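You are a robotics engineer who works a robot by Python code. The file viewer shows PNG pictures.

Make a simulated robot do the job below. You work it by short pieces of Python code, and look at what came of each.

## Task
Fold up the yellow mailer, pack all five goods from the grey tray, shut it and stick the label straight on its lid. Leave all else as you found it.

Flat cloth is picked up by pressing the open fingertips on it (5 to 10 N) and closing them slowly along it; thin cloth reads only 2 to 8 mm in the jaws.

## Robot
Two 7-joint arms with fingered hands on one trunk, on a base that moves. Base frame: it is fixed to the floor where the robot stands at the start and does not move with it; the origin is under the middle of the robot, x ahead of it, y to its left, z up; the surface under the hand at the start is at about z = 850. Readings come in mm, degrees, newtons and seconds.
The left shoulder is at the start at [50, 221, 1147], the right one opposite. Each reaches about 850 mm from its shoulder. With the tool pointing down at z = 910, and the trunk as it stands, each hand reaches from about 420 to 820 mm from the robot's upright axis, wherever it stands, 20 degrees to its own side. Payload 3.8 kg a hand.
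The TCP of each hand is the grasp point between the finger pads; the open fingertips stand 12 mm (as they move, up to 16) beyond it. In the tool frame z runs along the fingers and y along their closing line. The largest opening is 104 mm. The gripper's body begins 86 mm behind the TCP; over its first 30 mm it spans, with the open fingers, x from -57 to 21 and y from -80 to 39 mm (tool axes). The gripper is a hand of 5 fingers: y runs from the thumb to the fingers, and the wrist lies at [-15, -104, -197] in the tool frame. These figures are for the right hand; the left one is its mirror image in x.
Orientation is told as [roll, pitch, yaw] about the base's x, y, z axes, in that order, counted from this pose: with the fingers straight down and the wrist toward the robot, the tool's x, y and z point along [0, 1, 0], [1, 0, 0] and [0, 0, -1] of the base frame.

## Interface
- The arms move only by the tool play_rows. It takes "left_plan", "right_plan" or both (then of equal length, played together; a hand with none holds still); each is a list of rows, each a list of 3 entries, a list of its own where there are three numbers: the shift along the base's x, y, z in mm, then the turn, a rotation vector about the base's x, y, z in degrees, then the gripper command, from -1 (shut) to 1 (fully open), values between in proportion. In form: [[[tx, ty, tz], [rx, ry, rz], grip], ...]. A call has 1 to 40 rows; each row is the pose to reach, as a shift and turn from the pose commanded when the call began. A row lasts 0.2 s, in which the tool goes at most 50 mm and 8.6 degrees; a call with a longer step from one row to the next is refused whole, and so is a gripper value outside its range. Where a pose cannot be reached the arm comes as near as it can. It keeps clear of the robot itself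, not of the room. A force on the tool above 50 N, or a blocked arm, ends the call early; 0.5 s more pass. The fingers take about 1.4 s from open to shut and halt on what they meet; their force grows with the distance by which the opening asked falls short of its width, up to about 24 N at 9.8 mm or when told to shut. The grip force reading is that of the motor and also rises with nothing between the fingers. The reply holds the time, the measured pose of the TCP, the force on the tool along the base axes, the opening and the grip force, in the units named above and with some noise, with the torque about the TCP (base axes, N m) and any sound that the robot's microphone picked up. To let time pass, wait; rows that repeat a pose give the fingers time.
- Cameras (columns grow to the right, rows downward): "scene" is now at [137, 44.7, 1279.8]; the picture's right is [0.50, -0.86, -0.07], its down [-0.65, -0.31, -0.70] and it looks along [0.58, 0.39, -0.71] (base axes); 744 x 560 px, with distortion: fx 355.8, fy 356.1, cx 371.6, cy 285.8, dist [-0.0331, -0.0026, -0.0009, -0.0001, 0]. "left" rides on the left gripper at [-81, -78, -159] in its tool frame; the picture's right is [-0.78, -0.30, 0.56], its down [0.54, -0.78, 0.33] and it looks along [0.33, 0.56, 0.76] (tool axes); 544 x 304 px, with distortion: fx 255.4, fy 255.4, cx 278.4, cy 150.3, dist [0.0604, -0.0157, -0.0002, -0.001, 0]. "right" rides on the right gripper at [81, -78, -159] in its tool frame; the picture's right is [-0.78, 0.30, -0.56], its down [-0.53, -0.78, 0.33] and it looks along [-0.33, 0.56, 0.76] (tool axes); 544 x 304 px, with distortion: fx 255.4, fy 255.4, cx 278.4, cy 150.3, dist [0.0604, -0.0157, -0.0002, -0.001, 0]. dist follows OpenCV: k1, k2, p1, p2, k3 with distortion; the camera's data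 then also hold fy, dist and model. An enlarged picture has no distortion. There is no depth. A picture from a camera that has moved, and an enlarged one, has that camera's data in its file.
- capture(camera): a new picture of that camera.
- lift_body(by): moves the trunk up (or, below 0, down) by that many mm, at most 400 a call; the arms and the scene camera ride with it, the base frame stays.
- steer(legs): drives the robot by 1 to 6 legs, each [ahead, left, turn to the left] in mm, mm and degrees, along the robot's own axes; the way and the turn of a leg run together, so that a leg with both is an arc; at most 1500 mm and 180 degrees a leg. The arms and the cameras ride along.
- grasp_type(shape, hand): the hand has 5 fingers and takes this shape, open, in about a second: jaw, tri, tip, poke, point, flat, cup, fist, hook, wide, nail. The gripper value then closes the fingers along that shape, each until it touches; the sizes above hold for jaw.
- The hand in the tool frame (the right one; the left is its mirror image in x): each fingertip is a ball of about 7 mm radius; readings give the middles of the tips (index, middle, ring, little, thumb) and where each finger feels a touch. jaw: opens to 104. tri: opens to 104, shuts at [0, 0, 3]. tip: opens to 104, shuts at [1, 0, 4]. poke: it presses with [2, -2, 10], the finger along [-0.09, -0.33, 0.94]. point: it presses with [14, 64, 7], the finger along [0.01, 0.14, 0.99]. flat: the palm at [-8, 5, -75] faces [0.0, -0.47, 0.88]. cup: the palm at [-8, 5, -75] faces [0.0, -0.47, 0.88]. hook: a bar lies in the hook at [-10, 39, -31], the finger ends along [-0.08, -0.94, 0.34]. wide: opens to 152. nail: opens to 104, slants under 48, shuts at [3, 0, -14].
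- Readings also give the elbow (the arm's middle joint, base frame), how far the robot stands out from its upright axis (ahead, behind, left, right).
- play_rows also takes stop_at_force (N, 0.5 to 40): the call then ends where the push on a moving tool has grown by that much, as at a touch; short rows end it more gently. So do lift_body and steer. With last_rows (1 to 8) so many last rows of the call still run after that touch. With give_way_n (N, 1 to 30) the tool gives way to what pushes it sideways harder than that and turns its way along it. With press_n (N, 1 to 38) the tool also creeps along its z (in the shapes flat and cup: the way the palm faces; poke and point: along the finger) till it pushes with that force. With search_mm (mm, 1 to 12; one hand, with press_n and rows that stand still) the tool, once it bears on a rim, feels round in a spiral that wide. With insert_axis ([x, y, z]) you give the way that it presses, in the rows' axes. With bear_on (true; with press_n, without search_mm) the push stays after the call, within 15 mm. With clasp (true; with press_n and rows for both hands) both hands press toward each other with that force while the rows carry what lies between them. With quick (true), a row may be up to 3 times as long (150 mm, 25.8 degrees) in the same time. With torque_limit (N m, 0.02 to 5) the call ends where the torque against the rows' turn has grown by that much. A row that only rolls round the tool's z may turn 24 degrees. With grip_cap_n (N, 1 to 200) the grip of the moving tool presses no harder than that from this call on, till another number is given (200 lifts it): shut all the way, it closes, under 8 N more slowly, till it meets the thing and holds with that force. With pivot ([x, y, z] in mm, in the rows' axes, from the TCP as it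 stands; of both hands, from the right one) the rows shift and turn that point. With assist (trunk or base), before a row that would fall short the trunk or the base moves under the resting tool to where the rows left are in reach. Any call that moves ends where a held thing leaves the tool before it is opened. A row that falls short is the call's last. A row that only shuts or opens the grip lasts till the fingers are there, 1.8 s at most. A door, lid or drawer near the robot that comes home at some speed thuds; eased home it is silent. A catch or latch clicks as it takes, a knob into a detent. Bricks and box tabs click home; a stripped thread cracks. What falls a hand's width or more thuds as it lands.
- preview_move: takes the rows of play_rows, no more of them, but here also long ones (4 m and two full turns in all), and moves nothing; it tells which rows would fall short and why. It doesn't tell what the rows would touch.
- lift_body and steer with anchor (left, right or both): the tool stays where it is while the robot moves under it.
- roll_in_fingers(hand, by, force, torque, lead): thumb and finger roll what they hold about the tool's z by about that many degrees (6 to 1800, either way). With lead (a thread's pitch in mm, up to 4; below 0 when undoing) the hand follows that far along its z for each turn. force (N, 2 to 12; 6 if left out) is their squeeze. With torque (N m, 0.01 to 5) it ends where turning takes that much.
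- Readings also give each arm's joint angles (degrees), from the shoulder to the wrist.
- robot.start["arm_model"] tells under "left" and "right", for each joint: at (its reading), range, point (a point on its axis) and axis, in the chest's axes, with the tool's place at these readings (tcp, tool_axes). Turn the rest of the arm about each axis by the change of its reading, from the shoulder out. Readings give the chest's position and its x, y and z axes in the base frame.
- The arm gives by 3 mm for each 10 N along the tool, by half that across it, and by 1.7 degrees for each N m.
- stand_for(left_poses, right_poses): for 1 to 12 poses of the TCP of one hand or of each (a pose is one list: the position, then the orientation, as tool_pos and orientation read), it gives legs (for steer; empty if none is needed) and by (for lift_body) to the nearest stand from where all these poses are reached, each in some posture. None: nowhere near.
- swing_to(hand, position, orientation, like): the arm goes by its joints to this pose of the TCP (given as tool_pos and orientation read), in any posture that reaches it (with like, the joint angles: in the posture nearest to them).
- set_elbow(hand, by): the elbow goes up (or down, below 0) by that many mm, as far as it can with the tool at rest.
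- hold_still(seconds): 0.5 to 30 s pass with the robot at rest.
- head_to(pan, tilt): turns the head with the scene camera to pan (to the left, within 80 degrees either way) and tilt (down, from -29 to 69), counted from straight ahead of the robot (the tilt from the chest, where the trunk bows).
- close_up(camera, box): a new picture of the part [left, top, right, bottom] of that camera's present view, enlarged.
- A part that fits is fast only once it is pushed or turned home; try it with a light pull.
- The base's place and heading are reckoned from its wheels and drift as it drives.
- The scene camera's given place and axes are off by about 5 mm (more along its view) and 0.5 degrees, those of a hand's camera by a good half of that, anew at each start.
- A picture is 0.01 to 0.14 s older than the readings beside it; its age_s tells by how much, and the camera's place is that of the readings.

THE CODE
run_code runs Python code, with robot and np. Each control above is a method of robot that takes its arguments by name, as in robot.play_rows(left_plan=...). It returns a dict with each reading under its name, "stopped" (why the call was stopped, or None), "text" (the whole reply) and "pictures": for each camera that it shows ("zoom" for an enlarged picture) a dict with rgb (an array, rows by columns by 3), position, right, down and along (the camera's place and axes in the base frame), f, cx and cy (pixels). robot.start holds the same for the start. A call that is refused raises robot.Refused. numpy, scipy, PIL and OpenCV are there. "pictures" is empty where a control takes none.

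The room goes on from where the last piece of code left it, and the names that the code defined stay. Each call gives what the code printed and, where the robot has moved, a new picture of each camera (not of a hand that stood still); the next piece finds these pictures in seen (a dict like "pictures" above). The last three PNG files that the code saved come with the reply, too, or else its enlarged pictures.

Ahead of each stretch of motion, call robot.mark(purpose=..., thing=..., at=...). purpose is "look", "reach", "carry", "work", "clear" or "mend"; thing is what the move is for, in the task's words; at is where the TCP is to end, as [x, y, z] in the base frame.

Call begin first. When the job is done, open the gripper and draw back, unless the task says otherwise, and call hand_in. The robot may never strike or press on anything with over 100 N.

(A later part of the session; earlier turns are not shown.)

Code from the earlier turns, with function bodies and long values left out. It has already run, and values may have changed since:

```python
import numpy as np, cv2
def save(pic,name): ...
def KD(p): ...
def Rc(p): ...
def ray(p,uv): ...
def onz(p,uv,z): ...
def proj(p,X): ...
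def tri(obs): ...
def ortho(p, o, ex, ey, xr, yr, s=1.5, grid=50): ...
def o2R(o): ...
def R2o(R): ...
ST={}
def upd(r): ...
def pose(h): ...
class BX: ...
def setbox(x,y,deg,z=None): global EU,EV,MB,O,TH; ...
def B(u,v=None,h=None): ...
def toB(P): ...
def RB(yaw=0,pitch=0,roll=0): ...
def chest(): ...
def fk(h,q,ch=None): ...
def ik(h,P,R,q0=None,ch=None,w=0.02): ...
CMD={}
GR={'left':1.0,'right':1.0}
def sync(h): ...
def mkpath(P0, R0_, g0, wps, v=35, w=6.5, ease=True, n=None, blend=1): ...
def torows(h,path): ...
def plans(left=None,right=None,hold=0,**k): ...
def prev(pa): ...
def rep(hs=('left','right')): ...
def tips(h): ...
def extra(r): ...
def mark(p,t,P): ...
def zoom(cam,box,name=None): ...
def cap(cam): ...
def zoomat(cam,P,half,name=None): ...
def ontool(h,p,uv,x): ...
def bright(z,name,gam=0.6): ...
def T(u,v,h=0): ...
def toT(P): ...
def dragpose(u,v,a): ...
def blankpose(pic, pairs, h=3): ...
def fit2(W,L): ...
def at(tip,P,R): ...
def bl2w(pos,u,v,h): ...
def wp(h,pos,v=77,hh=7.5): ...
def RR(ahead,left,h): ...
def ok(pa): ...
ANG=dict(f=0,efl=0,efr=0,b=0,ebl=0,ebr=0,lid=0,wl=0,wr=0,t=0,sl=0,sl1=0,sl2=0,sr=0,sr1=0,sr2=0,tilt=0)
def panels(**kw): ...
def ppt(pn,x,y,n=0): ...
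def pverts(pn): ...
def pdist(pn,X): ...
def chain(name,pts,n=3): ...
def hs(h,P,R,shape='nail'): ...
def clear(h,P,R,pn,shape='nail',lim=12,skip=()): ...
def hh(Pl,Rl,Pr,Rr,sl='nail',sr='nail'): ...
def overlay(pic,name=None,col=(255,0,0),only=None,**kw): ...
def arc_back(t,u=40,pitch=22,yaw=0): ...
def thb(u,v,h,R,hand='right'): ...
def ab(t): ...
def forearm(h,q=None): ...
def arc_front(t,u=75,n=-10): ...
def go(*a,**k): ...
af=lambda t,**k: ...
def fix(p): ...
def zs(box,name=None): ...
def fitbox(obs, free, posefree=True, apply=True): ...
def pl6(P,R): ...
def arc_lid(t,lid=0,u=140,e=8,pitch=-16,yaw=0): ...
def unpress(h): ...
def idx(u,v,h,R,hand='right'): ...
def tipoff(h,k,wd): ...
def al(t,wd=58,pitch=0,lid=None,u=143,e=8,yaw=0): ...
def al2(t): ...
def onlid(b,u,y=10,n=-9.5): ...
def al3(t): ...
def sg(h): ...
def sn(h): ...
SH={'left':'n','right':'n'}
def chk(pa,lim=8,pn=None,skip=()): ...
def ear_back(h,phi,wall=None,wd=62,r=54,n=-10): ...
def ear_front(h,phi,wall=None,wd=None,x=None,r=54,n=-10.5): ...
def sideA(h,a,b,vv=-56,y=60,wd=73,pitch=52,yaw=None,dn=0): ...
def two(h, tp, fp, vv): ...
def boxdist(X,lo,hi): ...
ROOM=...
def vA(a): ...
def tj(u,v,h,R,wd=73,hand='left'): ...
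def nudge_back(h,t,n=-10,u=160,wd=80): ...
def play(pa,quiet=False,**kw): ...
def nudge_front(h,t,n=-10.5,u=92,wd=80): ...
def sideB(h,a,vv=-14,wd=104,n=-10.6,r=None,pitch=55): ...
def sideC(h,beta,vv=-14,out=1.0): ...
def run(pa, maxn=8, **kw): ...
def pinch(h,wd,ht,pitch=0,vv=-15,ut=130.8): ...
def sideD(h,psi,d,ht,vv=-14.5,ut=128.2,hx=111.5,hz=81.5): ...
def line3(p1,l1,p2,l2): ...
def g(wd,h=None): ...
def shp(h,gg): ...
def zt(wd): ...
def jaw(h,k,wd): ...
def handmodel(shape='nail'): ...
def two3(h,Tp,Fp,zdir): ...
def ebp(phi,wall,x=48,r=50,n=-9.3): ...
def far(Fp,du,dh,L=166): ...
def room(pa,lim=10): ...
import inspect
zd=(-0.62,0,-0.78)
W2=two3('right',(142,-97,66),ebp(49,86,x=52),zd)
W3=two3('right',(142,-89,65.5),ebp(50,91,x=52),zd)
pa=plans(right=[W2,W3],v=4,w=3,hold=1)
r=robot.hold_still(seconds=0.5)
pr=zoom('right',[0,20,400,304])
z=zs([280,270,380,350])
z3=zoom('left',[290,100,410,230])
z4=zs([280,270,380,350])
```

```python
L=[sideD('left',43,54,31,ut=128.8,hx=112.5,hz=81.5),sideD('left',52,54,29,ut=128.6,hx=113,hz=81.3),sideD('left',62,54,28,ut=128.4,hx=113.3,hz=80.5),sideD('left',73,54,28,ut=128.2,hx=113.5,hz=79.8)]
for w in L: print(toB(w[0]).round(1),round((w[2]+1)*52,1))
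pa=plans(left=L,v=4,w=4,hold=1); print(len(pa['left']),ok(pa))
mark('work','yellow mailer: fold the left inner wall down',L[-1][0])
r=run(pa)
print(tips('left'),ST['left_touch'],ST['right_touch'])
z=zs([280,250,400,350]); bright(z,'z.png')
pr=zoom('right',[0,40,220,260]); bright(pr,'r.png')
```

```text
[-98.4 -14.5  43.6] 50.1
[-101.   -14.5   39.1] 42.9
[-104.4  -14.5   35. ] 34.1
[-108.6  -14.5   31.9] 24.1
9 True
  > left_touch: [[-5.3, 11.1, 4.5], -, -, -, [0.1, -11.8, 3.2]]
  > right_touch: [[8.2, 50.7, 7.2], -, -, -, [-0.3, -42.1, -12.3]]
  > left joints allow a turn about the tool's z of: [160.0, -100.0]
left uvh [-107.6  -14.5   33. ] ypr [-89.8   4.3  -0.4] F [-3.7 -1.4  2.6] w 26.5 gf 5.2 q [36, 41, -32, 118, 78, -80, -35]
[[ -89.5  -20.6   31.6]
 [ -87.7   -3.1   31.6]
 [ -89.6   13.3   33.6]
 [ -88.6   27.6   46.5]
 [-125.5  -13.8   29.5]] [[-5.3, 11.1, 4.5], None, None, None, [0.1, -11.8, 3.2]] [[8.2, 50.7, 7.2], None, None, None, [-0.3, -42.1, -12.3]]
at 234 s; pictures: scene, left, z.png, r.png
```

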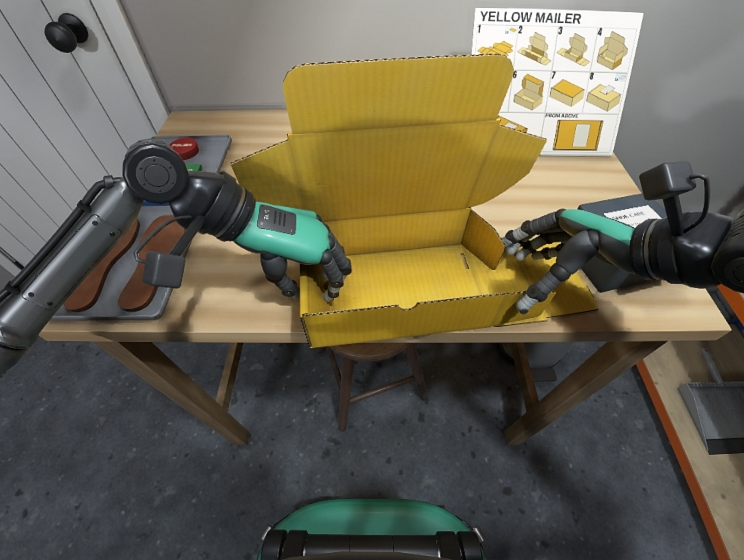

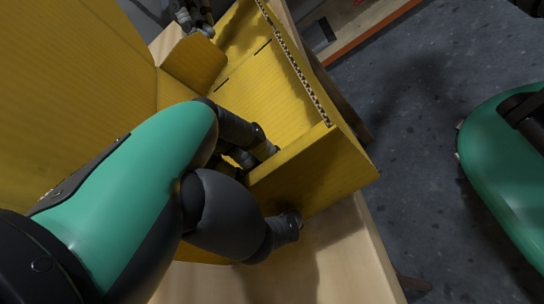

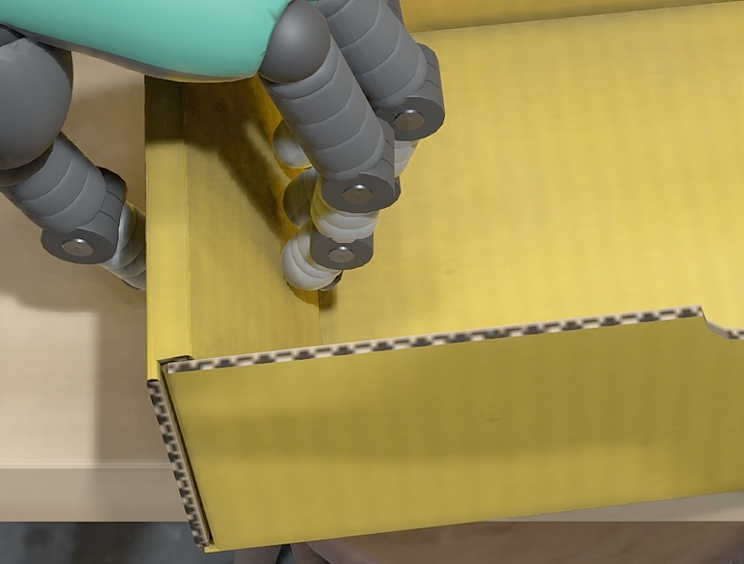

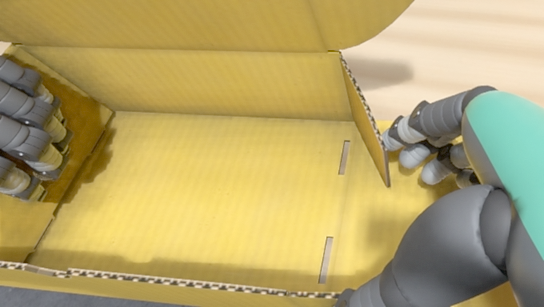

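```python
L=[sideD('left',82,54,28,ut=127,hx=112,hz=79.2),sideD('left',91,54,27,ut=126.6,hx=112,hz=78.5)]
P,R,gg=L[-1]; L.append((P,R,g(1.0)))
for w in L: print(toB(w[0]).round(1),round((w[2]+1)*52,1))
pa=plans(left=L,v=4,w=4,hold=2); print(len(pa['left']),ok(pa))
mark('work','yellow mailer: press the left inner wall home',L[-1][0])
r=run(pa)
print(r['text'][-600:])
print(tips('left'),ST['left_touch'],ST['right_touch'])
z=zs([280,250,400,350]); bright(z,'z.png')
pr=zoom('right',[0,40,220,260]); bright(pr,'r.png')
```

```text
[-111.   -14.5   30. ] 16.3
[-114.7  -14.5   28.1] 7.7
[-114.7  -14.5   28.1] 1.0
7 True
  > left_mean force: [-3.36, 3.65, 4.94]
  > left_touch: [[-6.6, 5.4, 3.5], [10.7, 5.6, 3.0], [26.6, 3.6, 0.1], -, [-0.6, -5.7, 1.2]]
  > right_mean force: [0.29, -0.68, 0.02]
  > right_touch: [[9.0, 51.5, 6.6], -, -, -, -]
  > left joints allow a turn about the tool's z of: [160.0, -90.0]
left uvh [-116.1  -14.5   27.8] ypr [-90.   -6.8  -0.5] F [-4.3 -1.3  4.8] w 11.1 gf 23.8 q [44, 38, -38, 116, 72, -88, -29]
[[6.0, 55.2, 3.8], [-10.6, 51.5, 5.1], [-26.8, 48.3, -0.1], [-41.3, 48.0, -15.6], [-0.1, -52.9, 2.2]]
right_touch: [[9.0, 51.5, 6.6], -, -, -, -]
right_joint angles: [52.3, 89.4, -61.1, 132.3, 71.5, -31.4, 66.3]
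right_elbow: [159.7, -337.0, 1138.8]
left joints allow a turn about the tool's z of: [160.0, -90.0]
trunk travel left (down, up): [-227.0, 230.0]
robot x, y, heading: [-48.9, 135.5, 15.4]
stands out: [502.0, 376.0, 466.0, 580.0]
chest position: [-43.1, 138.4, 1154.5]
chest axes: [[0.9547, 0.2633, -0.1385], [-0.2659, 0.964, -0.0004], [0.1334, 0.0372, 0.9904]]
head pan, tilt: [0.0, 45.9]
[[-106.9  -21.5   23.8]
 [-106.5   -3.4   24.6]
 [-105.9   12.5   28. ]
 [-103.6   27.2   37.5]
 [-125.8  -15.7   28.4]] [[-6.6, 5.4, 3.5], [10.7, 5.6, 3.0], [26.6, 3.6, 0.1], None, [-0.6, -5.7, 1.2]] [[9.0, 51.5, 6.6], None, None, None, None]
at 236 s; pictures: scene, left, z.png, r.png
```

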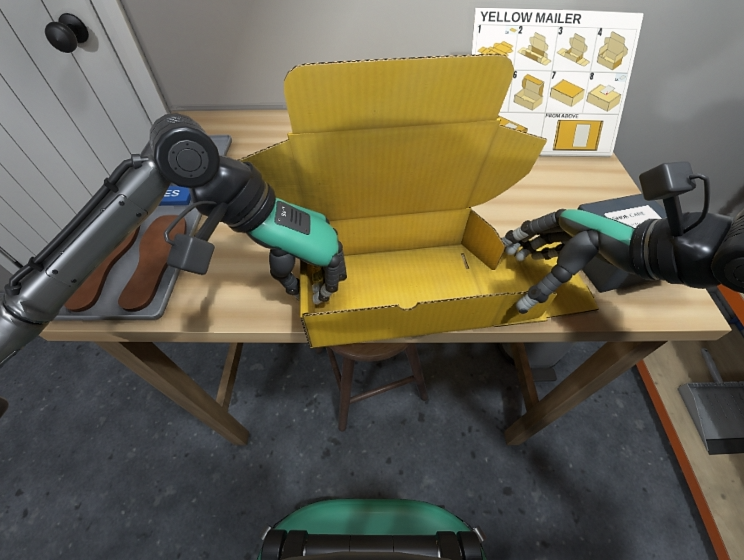

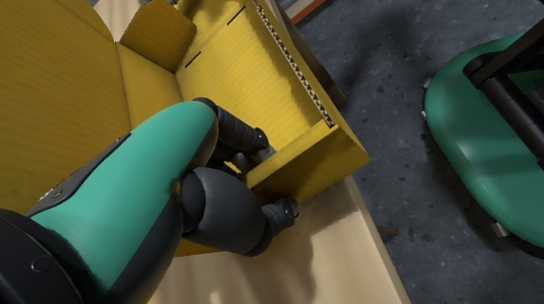

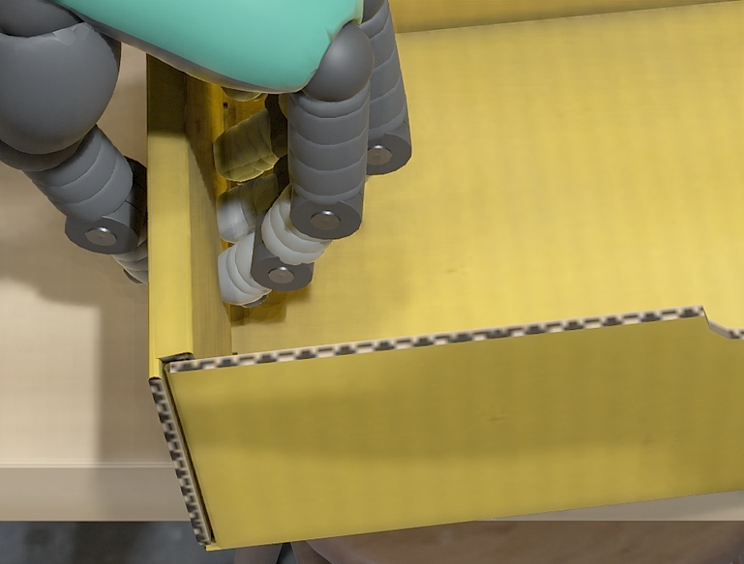

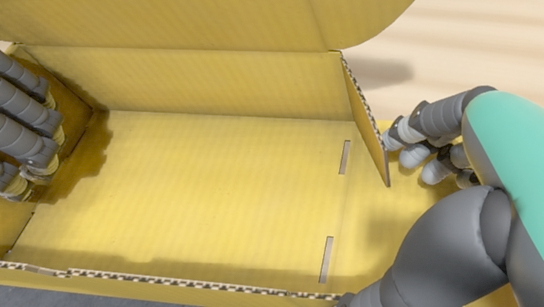

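```python
print(r['text'])
print([k for k in r.keys()])
pr=zoom('right',[0,140,90,250]); bright(pr,'r.png',0.5)
pr2=zoom('right',[20,70,110,180]); bright(pr2,'r2.png',0.5)
z=zs([290,280,350,330]); bright(z,'z.png')
```

```text
time_s: 235.5
left_tool_pos: [321.0, 327.0, 877.8]
left_orientation: [-0.5, 6.8, -68.5]
left_wrist_force: [-2.8, 3.5, 4.8]
left_mean force: [-3.36, 3.65, 4.94]
left_wrist_torque: [-0.05, -0.01, -0.02]
left_width: 11.1
left_grasp_force: 23.8
left_shape: jaw
left_fingertips: [[-6.9, 9.6, 2.9], [11.1, 9.9, 1.9], [27.0, 10.1, -1.6], [41.6, 11.2, -11.5], [-1.2, -9.7, 0.6]]
left_touch: [[-6.6, 5.4, 3.5], [10.7, 5.6, 3.0], [26.6, 3.6, 0.1], -, [-0.6, -5.7, 1.2]]
left_joint angles: [43.7, 38.5, -38.3, 116.2, 72.4, -88.5, -29.3]
left_elbow: [46.9, 565.1, 965.7]
right_tool_pos: [408.2, 72.1, 908.7]
right_orientation: [38.2, 5.6, 12.2]
right_wrist_force: [0.5, -0.6, -0.8]
right_mean force: [0.29, -0.68, 0.02]
right_wrist_torque: [-0.05, -0.01, -0.05]
right_width: 91.8
right_grasp_force: 0.3
right_shape: wide
right_fingertips: [[6.0, 55.2, 3.8], [-10.6, 51.5, 5.1], [-26.8, 48.3, -0.1], [-41.3, 48.0, -15.6], [-0.1, -52.9, 2.2]]
right_touch: [[9.0, 51.5, 6.6], -, -, -, -]
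right_joint angles: [52.3, 89.4, -61.1, 132.3, 71.5, -31.4, 66.3]
right_elbow: [159.7, -337.0, 1138.8]
left joints allow a turn about the tool's z of: [160.0, -90.0]
trunk travel left (down, up): [-227.0, 230.0]
robot x, y, heading: [-48.9, 135.5, 15.4]
stands out: [502.0, 376.0, 466.0, 580.0]
chest position: [-43.1, 138.4, 1154.5]
chest axes: [[0.9547, 0.2633, -0.1385], [-0.2659, 0.964, -0.0004], [0.1334, 0.0372, 0.9904]]
head pan, tilt: [0.0, 45.9]
['stopped', 'text', 'time_s', 'left_tool_pos', 'left_orientation', 'left_wrist_force', 'left_mean force', 'left_wrist_torque', 'left_width', 'left_grasp_force', 'left_shape', 'left_fingertips', 'left_touch', 'left_joint angles', 'left_elbow', 'right_tool_pos', 'right_orientation', 'right_wrist_force', 'right_mean force', 'right_wrist_torque', 'right_width', 'right_grasp_force', 'right_shape', 'right_fingertips', 'right_touch', 'right_joint angles', 'right_elbow', "left joints allow a turn about the tool's z of", 'trunk travel left (down, up)', 'robot x, y, heading', 'stands out', 'chest position', 'chest axes', 'head pan, tilt', 'pictures']
at 236 s; pictures: r.png, r2.png, z.png
```

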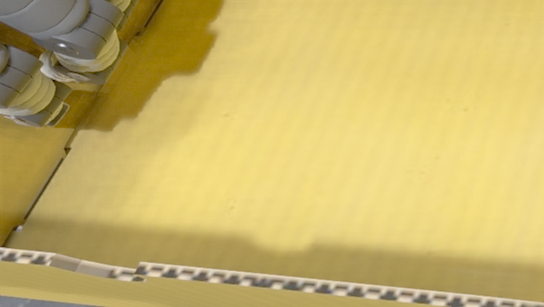

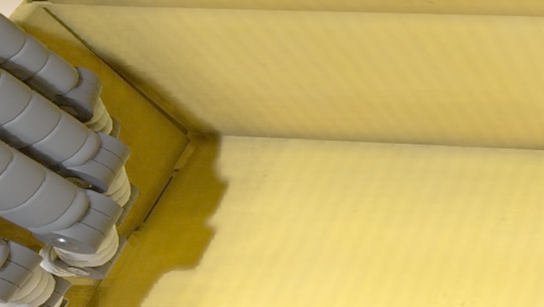

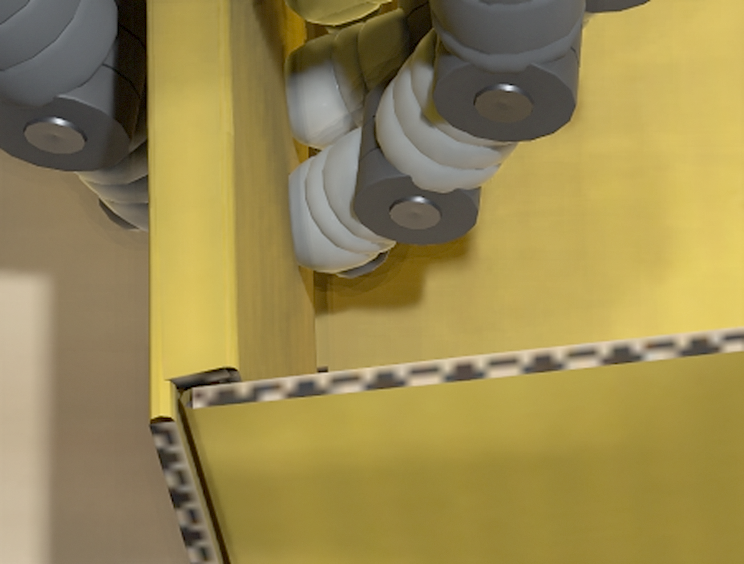

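```python
P,R=CMD['left']
L=[(P+np.array([0,0,-8.]),R,g(1.0))]
pa=plans(left=L,v=2.5,w=4,hold=2); print(len(pa['left']),ok(pa))
mark('work','yellow mailer: press the left inner wall down into its slots',L[-1][0])
r=run(pa)
print([k for k in r.keys() if not k.startswith(('left','right'))])
print(tips('left'))
pr=zoom('right',[0,140,90,250]); bright(pr,'r.png',0.5)
z=zs([290,280,350,330]); bright(z,'z.png')
```

```text
7 True
  > left_mean force: [-2.68, 5.05, 19.31]
  > left_touch: [[-6.6, 5.2, 3.0], [10.8, 3.5, 1.7], [27.3, 3.9, 0.1], -, [-0.8, -4.9, 1.4]]
  > right_mean force: [0.36, -0.16, 0.12]
  > right_touch: [[8.9, 51.5, 7.0], -, -, -, -]
  > left joints allow a turn about the tool's z of: [160.0, -90.0]
  > heard: click, click
left uvh [-114.8  -14.1   27.4] ypr [-89.9  -6.6  -0.2] F [-5.9 -0.6 20.1] w 11.0 gf 23.9 q [43, 39, -38, 116, 72, -88, -30]
['stopped', 'text', 'time_s', 'trunk travel left (down, up)', 'robot x, y, heading', 'stands out', 'chest position', 'chest axes', 'head pan, tilt', 'heard', 'pictures']
[[-106.4  -21.    23.3]
 [-105.8   -3.    24. ]
 [-105.8   13.5   27.6]
 [-102.4   27.6   37.4]
 [-125.7  -14.8   27.3]]
at 237 s; pictures: scene, r.png, z.png
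```

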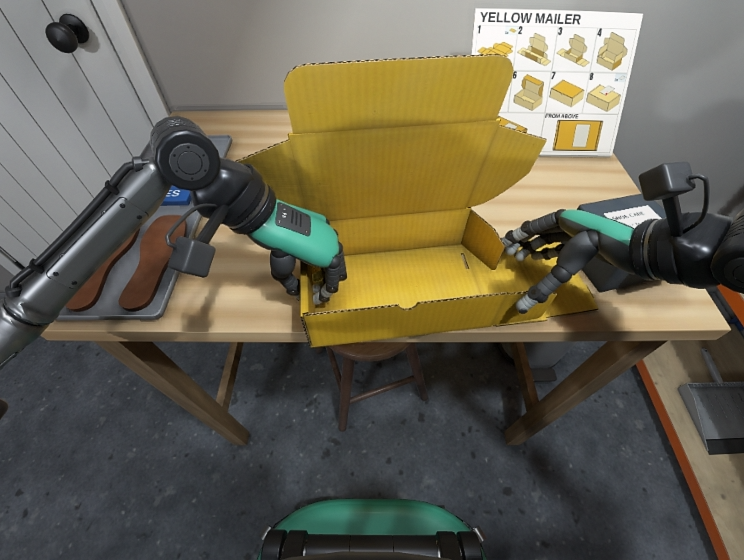

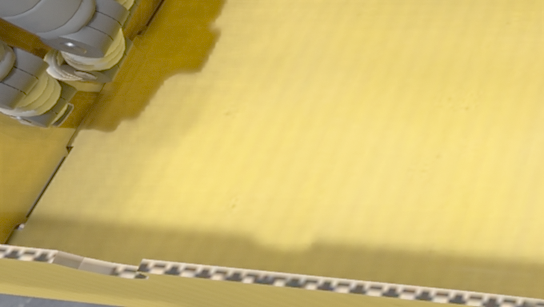

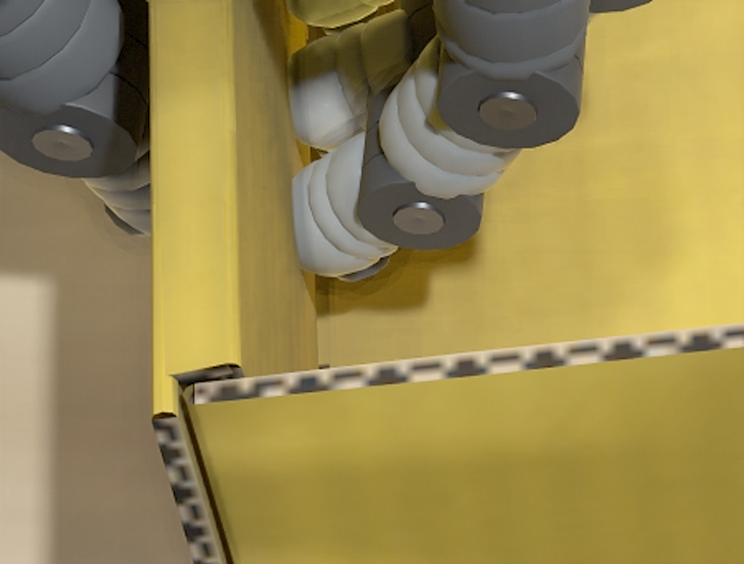

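```python
ANG.update(f=90,b=90,sl=90,sl1=90,sl2=90)
z=zs([270,170,570,390]); overlay(z,'z.png')
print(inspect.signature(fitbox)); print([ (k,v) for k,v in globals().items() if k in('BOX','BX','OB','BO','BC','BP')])
print(toT(B(0,0,0)))
def ears2(h,pf,pb,xf,xb,rf=61,rb=57,roll=30,nf=-10.3,nb=-9.5):
    s=sg(h); pn=panels(**{'ef'+sn(h):pf,'eb'+sn(h):pb})
    Tp=ppt(pn['ef'+sn(h)],xf,rf,nf); Fp=ppt(pn['eb'+sn(h)],xb,rb,nb)
    a=np.radians(roll); sh=SH[h]; SH[h]='j'
    w=two3(h,Tp,Fp,(-s*np.sin(a),0,-np.cos(a))); SH[h]=sh
    return w+(pn,)
seq=[(5,45,42,53,36),(30,55,39,52,34),(60,70,35,50,32),(90,92,31,47,30),(120,120,27,43,28),(148,148,23.5,39.5,28)]
for pf,pb,xf,xb,ro in seq:
    w=ears2('right',pf,pb,xf,xb,roll=ro); print(pf,pb,toB(w[0]).round(1),round((w[2]+1)*52,1),clear('right',w[0],w[1],w[3],shape=(w[2]+1)*52,lim=6))
```

```text
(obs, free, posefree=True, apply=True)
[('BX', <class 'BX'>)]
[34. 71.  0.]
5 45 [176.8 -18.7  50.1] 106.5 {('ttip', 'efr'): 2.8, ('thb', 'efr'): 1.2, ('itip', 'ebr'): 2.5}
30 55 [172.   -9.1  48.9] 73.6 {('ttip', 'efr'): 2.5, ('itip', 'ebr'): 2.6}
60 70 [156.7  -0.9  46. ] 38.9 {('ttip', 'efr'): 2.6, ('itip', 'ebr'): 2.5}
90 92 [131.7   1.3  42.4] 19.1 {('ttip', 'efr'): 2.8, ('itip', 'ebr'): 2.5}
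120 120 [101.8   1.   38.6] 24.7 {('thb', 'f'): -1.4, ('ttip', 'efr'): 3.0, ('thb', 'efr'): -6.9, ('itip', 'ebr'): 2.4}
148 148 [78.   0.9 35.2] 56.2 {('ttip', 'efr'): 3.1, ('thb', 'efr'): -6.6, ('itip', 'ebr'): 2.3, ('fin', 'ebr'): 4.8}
at 237 s; pictures: z.png
```

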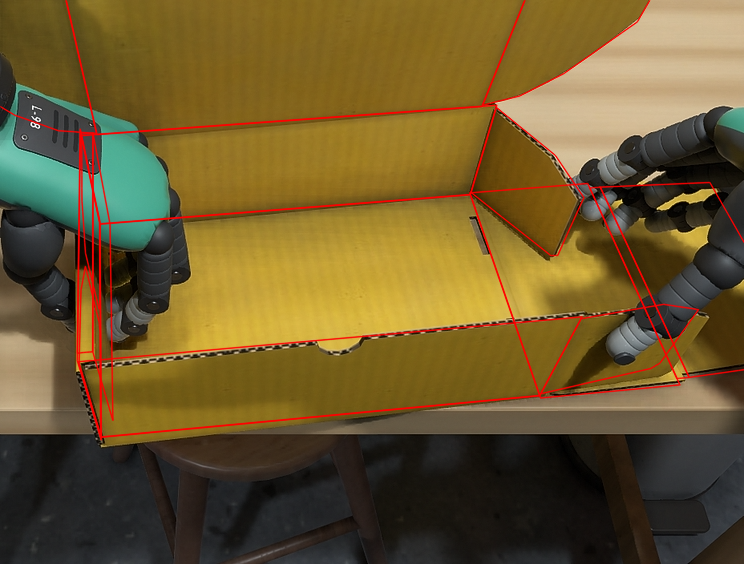

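```python
def ears2(h,pf,pb,df,db,hf=60,hb=56,roll=30,nf=-10.0,nb=-9.3):
    s=sg(h); pn=panels(**{'ef'+sn(h):pf,'eb'+sn(h):pb})
    Tp=ppt(pn['ef'+sn(h)],hf,df,nf); Fp=ppt(pn['eb'+sn(h)],hb,db,nb)
    a=np.radians(roll); sh=SH[h]; SH[h]='j'
    w=two3(h,Tp,Fp,(-s*np.sin(a),0,-np.cos(a))); SH[h]=sh
    return w+(pn,)
seq=[(6,52,42,54,36),(30,60,39,53,34),(60,74,35,51,32),(90,94,31,48,30),(120,120,27.5,44.5,28),(135,135,25.5,42.5,28),(148,148,24,41,28)]
for pf,pb,xf,xb,ro in seq:
    w=ears2('right',pf,pb,xf,xb,roll=ro); print(pf,pb,toB(w[0]).round(1),round((w[2]+1)*52,1),clear('right',w[0],w[1],w[3],shape=(w[2]+1)*52,lim=8))
print(ppt(panels()['ebr'],53,56,-9.3))
# outline of an ear
pn=panels(); print(type(pn['efr']), pn['efr'] if not hasattr(pn['efr'],'keys') else pn['efr'].keys())
```

```text
6 52 [164.6 -21.   61.1] 102.6 {('ttip', 'efr'): 2.2, ('itip', 'ebr'): 2.4}
30 60 [159.5 -15.   61.3] 81.8 {('ttip', 'efr'): 2.2, ('itip', 'ebr'): 2.4}
60 74 [147.4 -10.4  61.4] 62.1 {('ttip', 'efr'): 2.4, ('itip', 'ebr'): 2.4}
90 94 [130.8  -8.5  61.6] 54.3 {('ttip', 'efr'): 2.5, ('itip', 'ebr'): 2.3}
120 120 [113.1  -6.7  61.7] 62.3 {('ttip', 'efr'): 2.6, ('itip', 'ebr'): 2.2, ('fin', 'ebr'): 4.5}
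135 135 [105.5  -5.1  61.7] 72.9 {('ttip', 'efr'): 2.7, ('thb', 'efr'): 7.7, ('itip', 'ebr'): 2.1, ('fin', 'ebr'): 1.4}
148 148 [100.3  -3.5  61.7] 84.1 {('ttip', 'efr'): 2.7, ('thb', 'efr'): 5.6, ('itip', 'ebr'): 2.1, ('fin', 'ebr'): -1.1, ('fin', 'lid'): 6.8, ('fin', 'wr'): 6.9}
[156.3  31.9  55.5]
<class 'tuple'> ((array([118.7, -74.5,   2.5]), array([ 0., -0.,  1.]), array([1. , 0.1, 0. ]), array([-0.1,  1. ,  0. ])), [(2, 0), (2, 66), (6, 70), (57, 70), (70, 45), (73.5, 0)])
at 237 s; pictures: none, as the robot has not moved
```

```python
r=robot.grasp_type(shape='jaw',hand='right') if False else None
seq=[]
for pf,pb in [(1,54),(15,57),(30,61),(45,67),(60,75),(75,84),(90,95),(105,107),(120,120),(135,135),(148,148)]:
    df=42-7.5*np.radians(pf); db=53-7.3*np.radians(pb-54)
    seq.append(ears2('right',pf,pb,df,db,hf=60,hb=58,roll=np.interp(pf,[0,90,148],[36,28,18])))
for w in seq: print(toB(w[0]).round(1),round((w[2]+1)*52,1),clear('right',w[0],w[1],w[3],shape=(w[2]+1)*52,lim=8))
fw=[(w[0],w[1],min(w[2],1.)) for w in seq]
SH['right']='j'; GR['right']=1.0
P,R=CMD['left']; Lw=(P+np.array([0,0,7.]),R,g(1.0))
pa=plans(right=fw,v=9,w=7); print(len(pa['right']),ok(pa)); room(pa)
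SH['right']='w'
```

```text
[163.  -23.1  61.8] 105.7 {('ttip', 'efr'): 2.5, ('thb', 'efr'): 4.8, ('itip', 'ebr'): 2.3}
[161.7 -18.9  62.2] 94.1 {('ttip', 'efr'): 2.2, ('itip', 'ebr'): 2.4}
[158.5 -15.1  62.3] 82.4 {('ttip', 'efr'): 2.2, ('itip', 'ebr'): 2.4}
[153.5 -12.4  62.4] 71.7 {('ttip', 'efr'): 2.3, ('itip', 'ebr'): 2.4}
[146.7 -10.6  62.5] 63.0 {('ttip', 'efr'): 2.4, ('itip', 'ebr'): 2.4}
[139.   -9.5  62.6] 57.3 {('ttip', 'efr'): 2.4, ('itip', 'ebr'): 2.3}
[130.3  -8.8  62.7] 55.2 {('ttip', 'efr'): 2.5, ('itip', 'ebr'): 2.3}
[121.6  -8.1  62.9] 57.2 {('ttip', 'efr'): 2.6, ('itip', 'ebr'): 2.2, ('fin', 'ebr'): 6.8}
[113.2  -7.2  63.1] 63.3 {('ttip', 'efr'): 2.6, ('itip', 'ebr'): 2.2, ('fin', 'ebr'): 4.1}
[105.6  -5.6  63.3] 73.7 {('ttip', 'efr'): 2.7, ('thb', 'efr'): 6.1, ('itip', 'ebr'): 2.1, ('fin', 'ebr'): 1.2}
[100.6  -3.9  63.4] 84.9 {('ttip', 'efr'): 2.7, ('thb', 'efr'): 4.3, ('itip', 'ebr'): 2.1, ('fin', 'ebr'): -0.6, ('fin', 'lid'): 7.5, ('fin', 'wr'): 1.6}
11 True
room {}
at 237 s; pictures: scene
```

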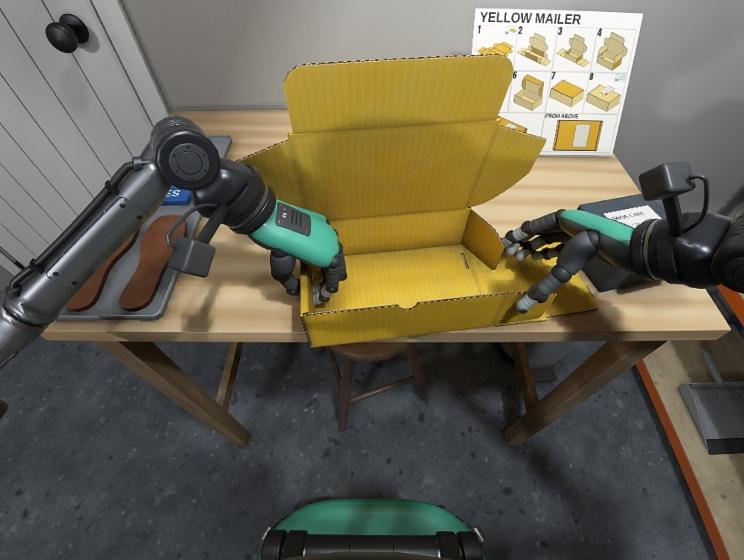

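```python
mark('work','yellow mailer: fold both right ears in',fw[-1][0])
r=robot.grasp_type(shape='jaw',hand='right'); upd(r); SH['right']='j'; GR['right']=1.0
sync('right'); rep(['right'])
pa=plans(right=fw[:7],v=6,w=6); N=len(pa['right'])
P,R=CMD['left']
pa['left']=[(P+np.array([0,0,7.*min(1,(i+1)/3)]),R,g(1.0)) for i in range(N)]
r=run(pa)
print(tips('right'))
if abs(ST['right_width']-55)<12 and np.linalg.norm(ST['right_wrist_force'])<12:
    pa=plans(right=fw[7:10],v=5,w=6)
    r=run(pa); print(tips('right'))
z=zs([400,190,580,350]); overlay(z,'z.png',efr=135,ebr=135)
```

```text
right uvh [151.8 -27.1  57.4] ypr [-9.3 -5.6 38.2] F [ 1.4  0.4 -1.1] w 102.7 gf 0.0 q [52, 89, -61, 132, 72, -31, 66]
  > left_touch: [[-7.2, 5.1, 3.7], [10.8, 3.7, 2.6], [27.2, 4.0, -0.4], -, [-1.0, -4.5, 1.1]]
  > right_touch: [[9.1, 32.0, 12.2], -, -, -, [3.0, -30.2, 10.2]]
  > left joints allow a turn about the tool's z of: [160.0, -90.0]
  > right joints allow a turn about the tool's z of: [130.0, -210.0]
right uvh [131.6  -9.1  64.1] ypr [-0.6 -2.9 27.9] F [1.5 0.8 0.2] w 45.3 gf 2.1 q [56, 79, -58, 130, 69, -46, 58]
left uvh [-115.3  -14.2   28.1] ypr [-90.1  -6.8  -0.4] F [-5.3 -1.8  7.1] w 10.3 gf 24.7 q [44, 38, -38, 116, 72, -88, -29]
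[[125.1  21.   62.1]
 [140.   23.2  54.1]
 [156.   25.2  50.1]
 [175.3  26.2  53. ]
 [131.1 -36.4  61.9]]
  > left_touch: [[-6.9, 5.3, 3.4], [10.3, 3.8, 2.3], [27.0, 3.8, 0.3], -, [-0.3, -4.5, 1.6]]
  > right_touch: [[10.4, 54.0, 2.2], -, -, -, [3.5, -56.6, 5.1]]
  > right joints allow a turn about the tool's z of: [120.0, -210.0]
right uvh [106.7  -4.2  63.9] ypr [ 5.1 -1.8 20.2] F [ 1.6  0.9 -0.1] w 75.6 gf 0.1 q [59, 71, -59, 130, 63, -56, 55]
[[ 94.8  41.6  61.2]
 [111.5  40.7  55.1]
 [128.5  42.5  53.1]
 [148.2  45.3  60.8]
 [110.9 -51.8  63.5]]
at 243 s; pictures: scene, right, z.png
```

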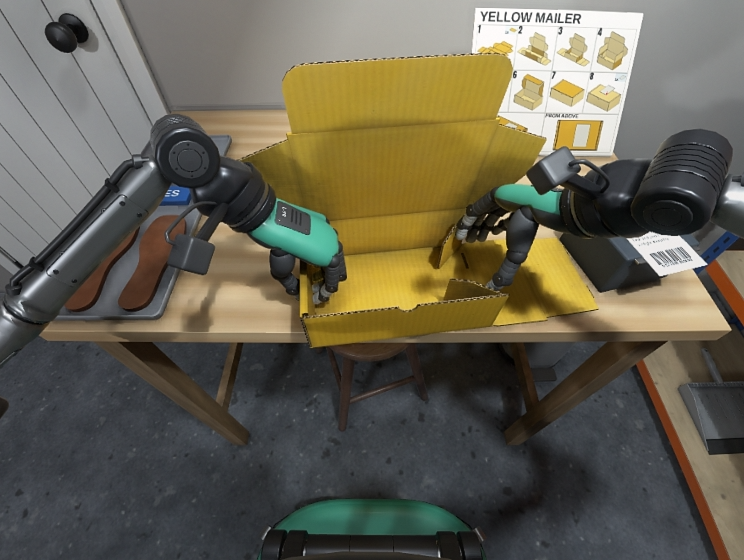

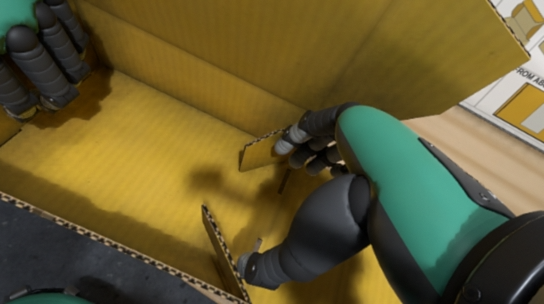

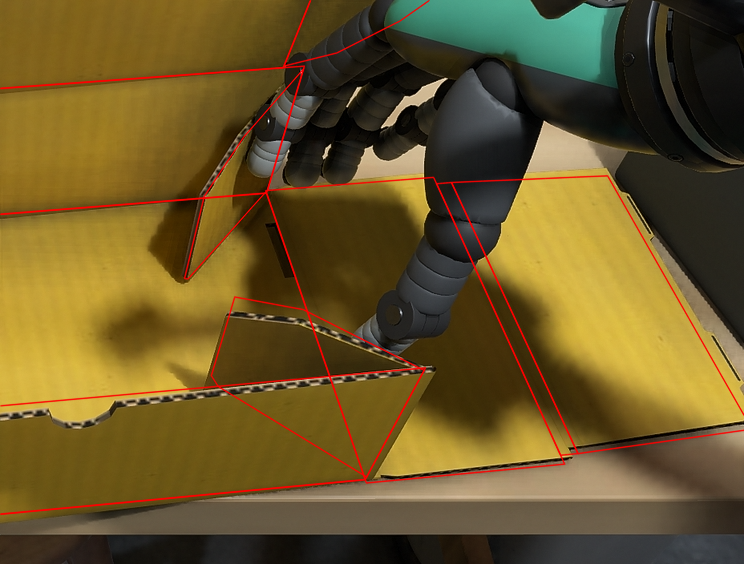

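```python
w=ears2('right',143,148,23.3,41,hf=60,hb=58,roll=18); E=w[:3]
R1=RB(0,-2,22); R2=RB(-10,-2,15)
path=[E+(4,),(B(122,-5,64),R1,g(84),9),(B(144,-6,66),R1,g(84),12),(B(138,-18,104),R1,g(84),22),(B(88,-18,130),R2,g(84),25),(B(80,-8,132),R2,g(84),15),(B(78,36,128),R2,g(84),10)]
pa=plans(right=path,v=10,w=7); print(len(pa['right']),ok(pa)); chk(pa,pn=panels(efr=83,ebr=83)); room(pa)
for lid in(-15,-20,-25): print(lid,clear('right',path[-1][0],path[-1][1],panels(lid=lid,efr=83,ebr=83),shape=84,lim=10))
for a in (0,30,60,85):
    w=sideA('right',a,0); print(a,toB(w[0]).round(1),(MB.T@w[1]).round(2).tolist(),(w[2]+1)*52)
print(ROOM)
```

```text
17 True
17 rows; near: {('r', 'ttip', 'efr'): (-4.1, 3), ('r', 'thb', 'efr'): (-0.4, 2), ('r', 'itip', 'ebr'): (-6.4, 1), ('r', 'fin', 'ebr'): (-7.7, 2), ('r', 'fin', 'lid'): (-9.0, 12), ('r', 'fin', 'wr'): (-9.8, 13), ('r', 'itip', 'lid'): (-5.8, 13), ('r', 'fin', 't'): (-3.8, 13), ('r', 'palm', 'lid'): (-18.0, 15), ('r', 'palm', 'wr'): (-9.9, 15), ('r', 'itip', 'wr'): (-6.7, 14), ('r', 'palm', 't'): (-16.1, 15)} hands (125, 'fin', 'ttip', 15)
room {}
-15 {('itip', 'lid'): -5.8, ('fin', 'lid'): -7.6, ('fin', 'wr'): -3.2, ('itip', 'wr'): -1.3}
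-20 {('itip', 'lid'): -1.6, ('fin', 'lid'): -1.8, ('itip', 'wr'): 2.2, ('fin', 'wr'): 2.0}
-25 {('itip', 'lid'): 2.6, ('fin', 'lid'): 4.0, ('fin', 'wr'): 6.9, ('itip', 'wr'): 5.8}
0 [240.1 -48.2  14.9] [[-0.31, -0.59, -0.75], [-0.95, 0.19, 0.24], [0.0, 0.79, -0.62]] 73.0
30 [226.5 -49.9 100.6] [[-0.24, -0.6, -0.76], [-0.97, 0.15, 0.19], [0.0, 0.79, -0.62]] 73.0
60 [175.3 -52.5 159.8] [[-0.14, -0.61, -0.78], [-0.99, 0.09, 0.11], [0.0, 0.79, -0.62]] 73.0
85 [116.4 -54.2 183. ] [[-0.07, -0.61, -0.79], [-1.0, 0.04, 0.05], [0.0, 0.79, -0.62]] 73.0
{'table': ([-465, 3, -35], [505, 590, 0]), 'tray': ([-465, 22, 0], [-286, 470, 22]), 'disp': ([0, 0, 0], [125, 110, 82]), 'label': ([20, -45, 65], [105, 20, 85])}
at 243 s; pictures: scene
```

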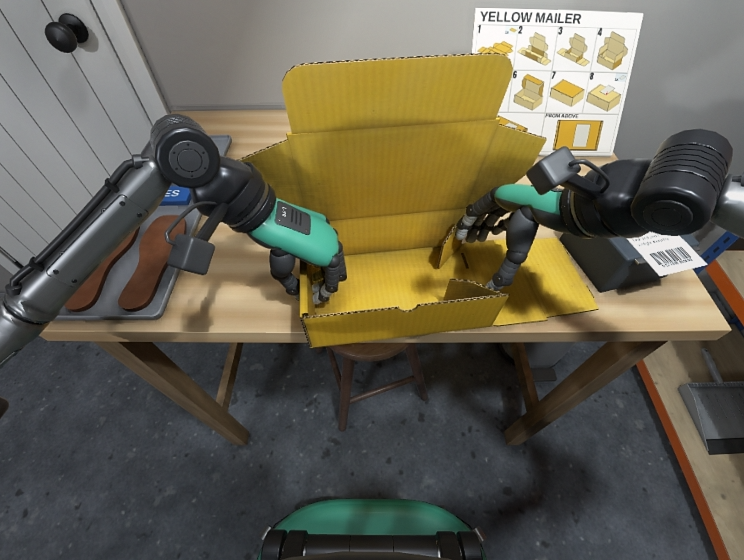

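```python
mark('work','yellow mailer: finish the right ears, tip the lid back',path[-1][0])
r=run(pa)
print(tips('right'))
z=zs([270,30,600,360]); overlay(z,'z.png',efr=83,ebr=83,lid=-24)
```

```text
> left_touch: [[-5.7, 5.4, 2.8], [9.5, 4.8, 1.7], [26.4, 3.9, 0.8], -, [0.2, -5.2, 0.7]]
  > right_touch: [-, [-10.2, 63.4, -8.1], -, -, -]
  > right joints allow a turn about the tool's z of: [110.0, -220.0]
right uvh [ 79.7  36.6 129.1] ypr [-10.   -2.   14.7] F [ 0.8 -1.8 -0.3] w 81.4 gf 0.0 q [72, 54, -59, 126, 55, -82, 74]
[[ 82.   86.1 124.9]
 [ 96.3  80.5 120.7]
 [114.   80.7 119.8]
 [131.4  74.5 130.9]
 [ 70.3 -13.2 128.1]]
at 247 s; pictures: scene, right, z.png
```

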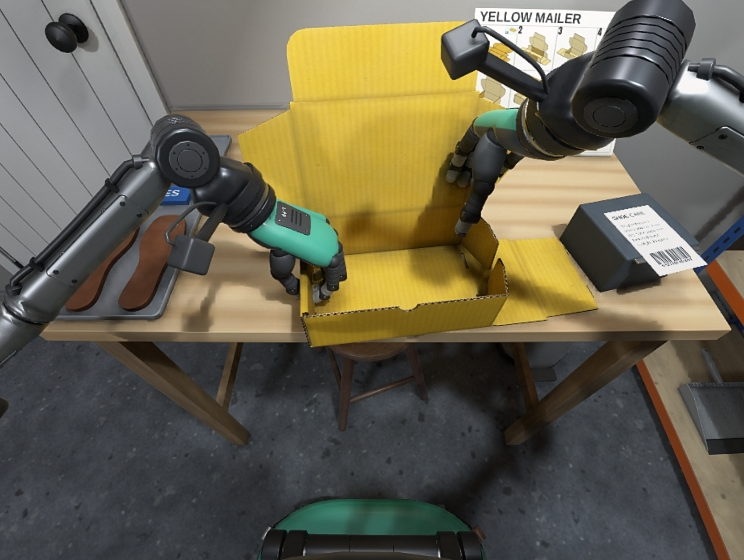

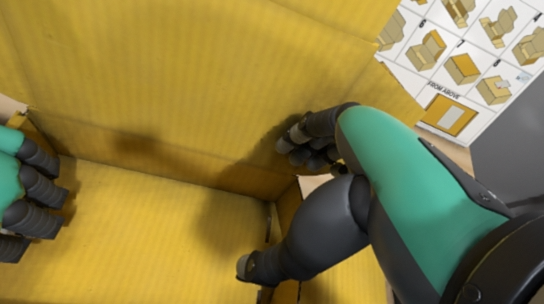

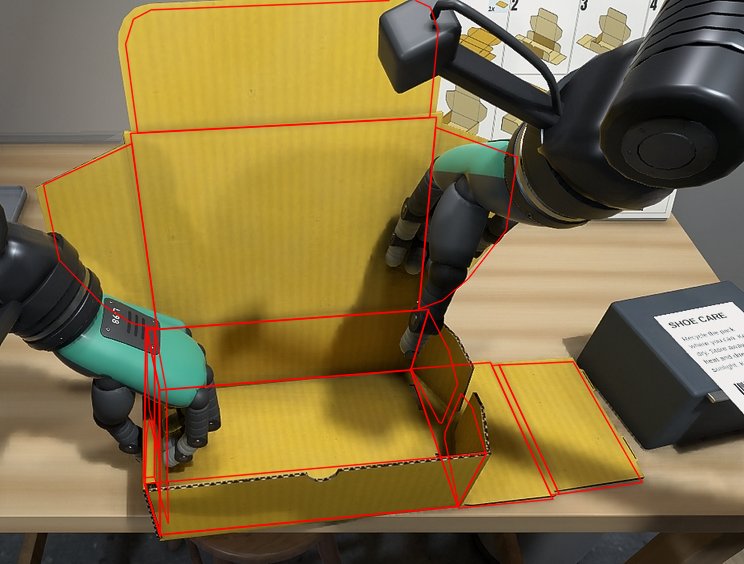

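```python
ANG.update(lid=-22,f=89,b=89)
z=zs([440,200,540,335]); bright(z,'z0.png'); overlay(z,'z.png',efr=70,ebr=70)
pr=zoom('right',[220,150,340,304]); overlay(pr,'r.png',efr=70,ebr=70)
```

```text
at 247 s; pictures: z0.png, z.png, r.png
```

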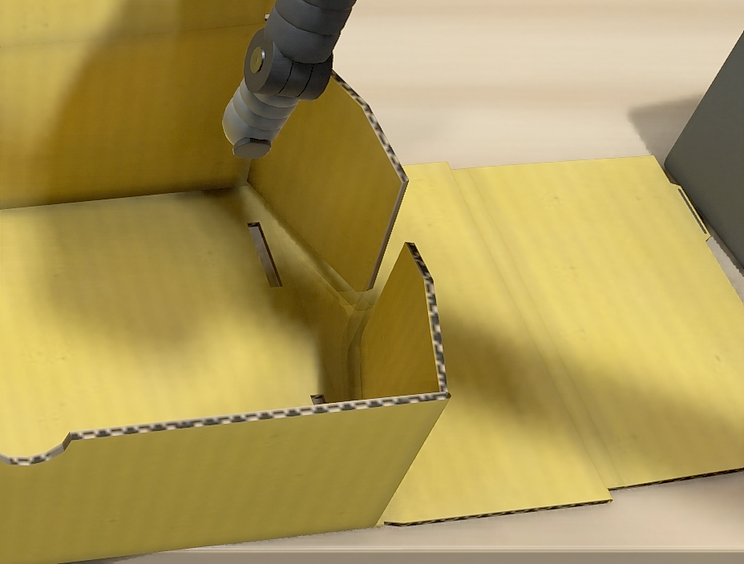

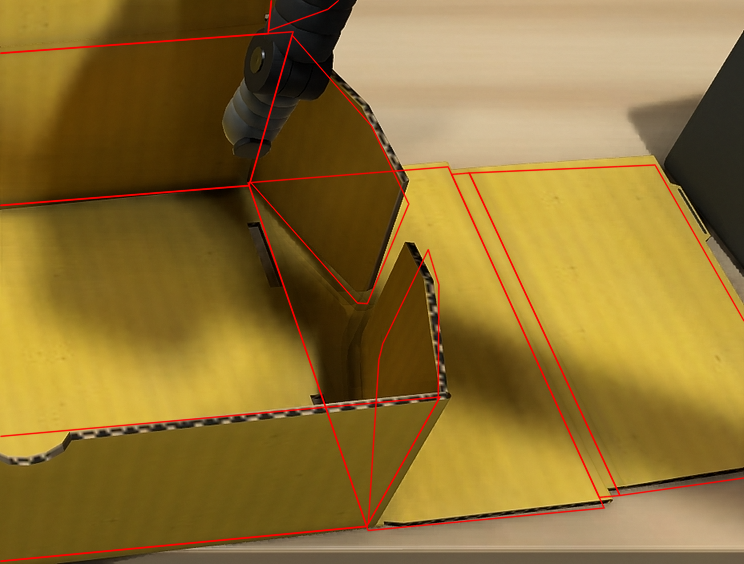

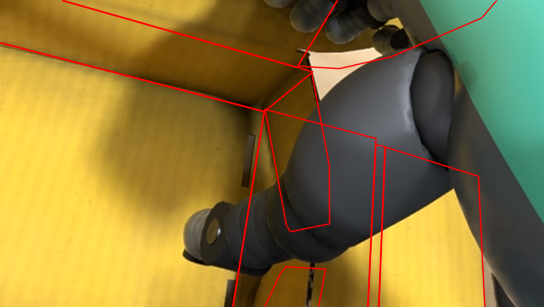

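```python
ANG.update(efr=74,ebr=71,f=89,b=88)
def e2(p,extra=0):
    df=46-7.5*np.radians(p-74); db=50-7.3*np.radians(p-71)
    w=ears2('right',p,p,df,db,hf=58,hb=57,roll=np.interp(p,[70,100,150],[30,26,16]))
    return (w[0],w[1],max(w[2],g(46)))
st=[e2(p) for p in (72,85,100,112,124,135,144,151)]
for w in st: print(toB(w[0]).round(1),round((w[2]+1)*52,1))
R0=st[0][1]
path=[(B(100,8,128),RB(-6,-2,20),g(62),20),(B(148,-2,108),R0,g(47),22),(B(158,-2,80),R0,g(46),18),(B(156,-2,62),R0,g(46),12)]+[w+(7,) for w in st[:5]]+[w+(4,) for w in st[5:]]
pa=plans(right=path,v=10,w=7,hold=3); print(len(pa['right']),ok(pa)); chk({'right':pa['right'][:9]},pn=panels(lid=-5)); room(pa)
```

```text
[146.8  -1.4  62.2] 51.2
[136.4  -1.4  62.4] 46.0
[124.5  -1.3  62.6] 46.0
[115.5  -1.1  62.7] 49.9
[107.5  -0.8  62.7] 57.4
[101.1  -0.5  62.8] 66.6
[96.8 -0.2 62.8] 75.6
[94.   0.  62.7] 83.2
28 True
9 rows; near: {('r', 'itip', 'lid'): (-6.2, 0), ('r', 'fin', 'lid'): (-9.7, 0), ('r', 'fin', 'wr'): (-8.2, 0), ('r', 'itip', 'wr'): (-3.2, 0)} hands (121, 'fin', 'ttip', 0)
room {}
at 247 s; pictures: scene
```

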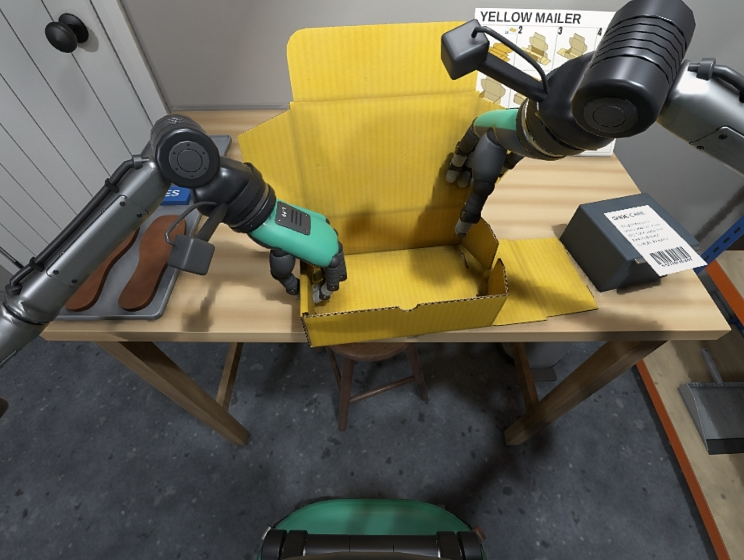

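```python
mark('work','yellow mailer: crease both right ears fully',path[-1][0])
r=run(pa)
print(tips('right'))
z=zs([400,190,560,340]); overlay(z,'z.png',efr=150,ebr=150)
pr=zoom('right',[120,80,380,304]); overlay(pr,'r.png',efr=150,ebr=150)
```

```text
> left_mean force: [-2.49, 3.45, 5.71]
  > left_touch: [[-6.4, 5.1, 3.0], [10.9, 5.7, 3.1], [26.9, 4.0, -0.7], -, [-0.2, -5.1, 1.1]]
  > right_mean force: [0.43, -0.79, 0.47]
  > right_touch: [[9.5, 48.7, 4.8], -, -, -, [2.6, -45.3, 5.6]]
  > right joints allow a turn about the tool's z of: [110.0, -220.0]
right uvh [95.7 -0.1 63.7] ypr [-1.3 -0.7 15.7] F [ 0.6  0.5 -0.7] w 79.1 gf 2.5 q [57, 64, -57, 132, 50, -67, 66]
[[ 78.   38.9  65.5]
 [ 88.4  45.   54.3]
 [101.7  52.   46. ]
 [122.2  56.5  46.4]
 [101.8 -36.9  59.9]]
at 254 s; pictures: scene, right, z.png, r.png
```

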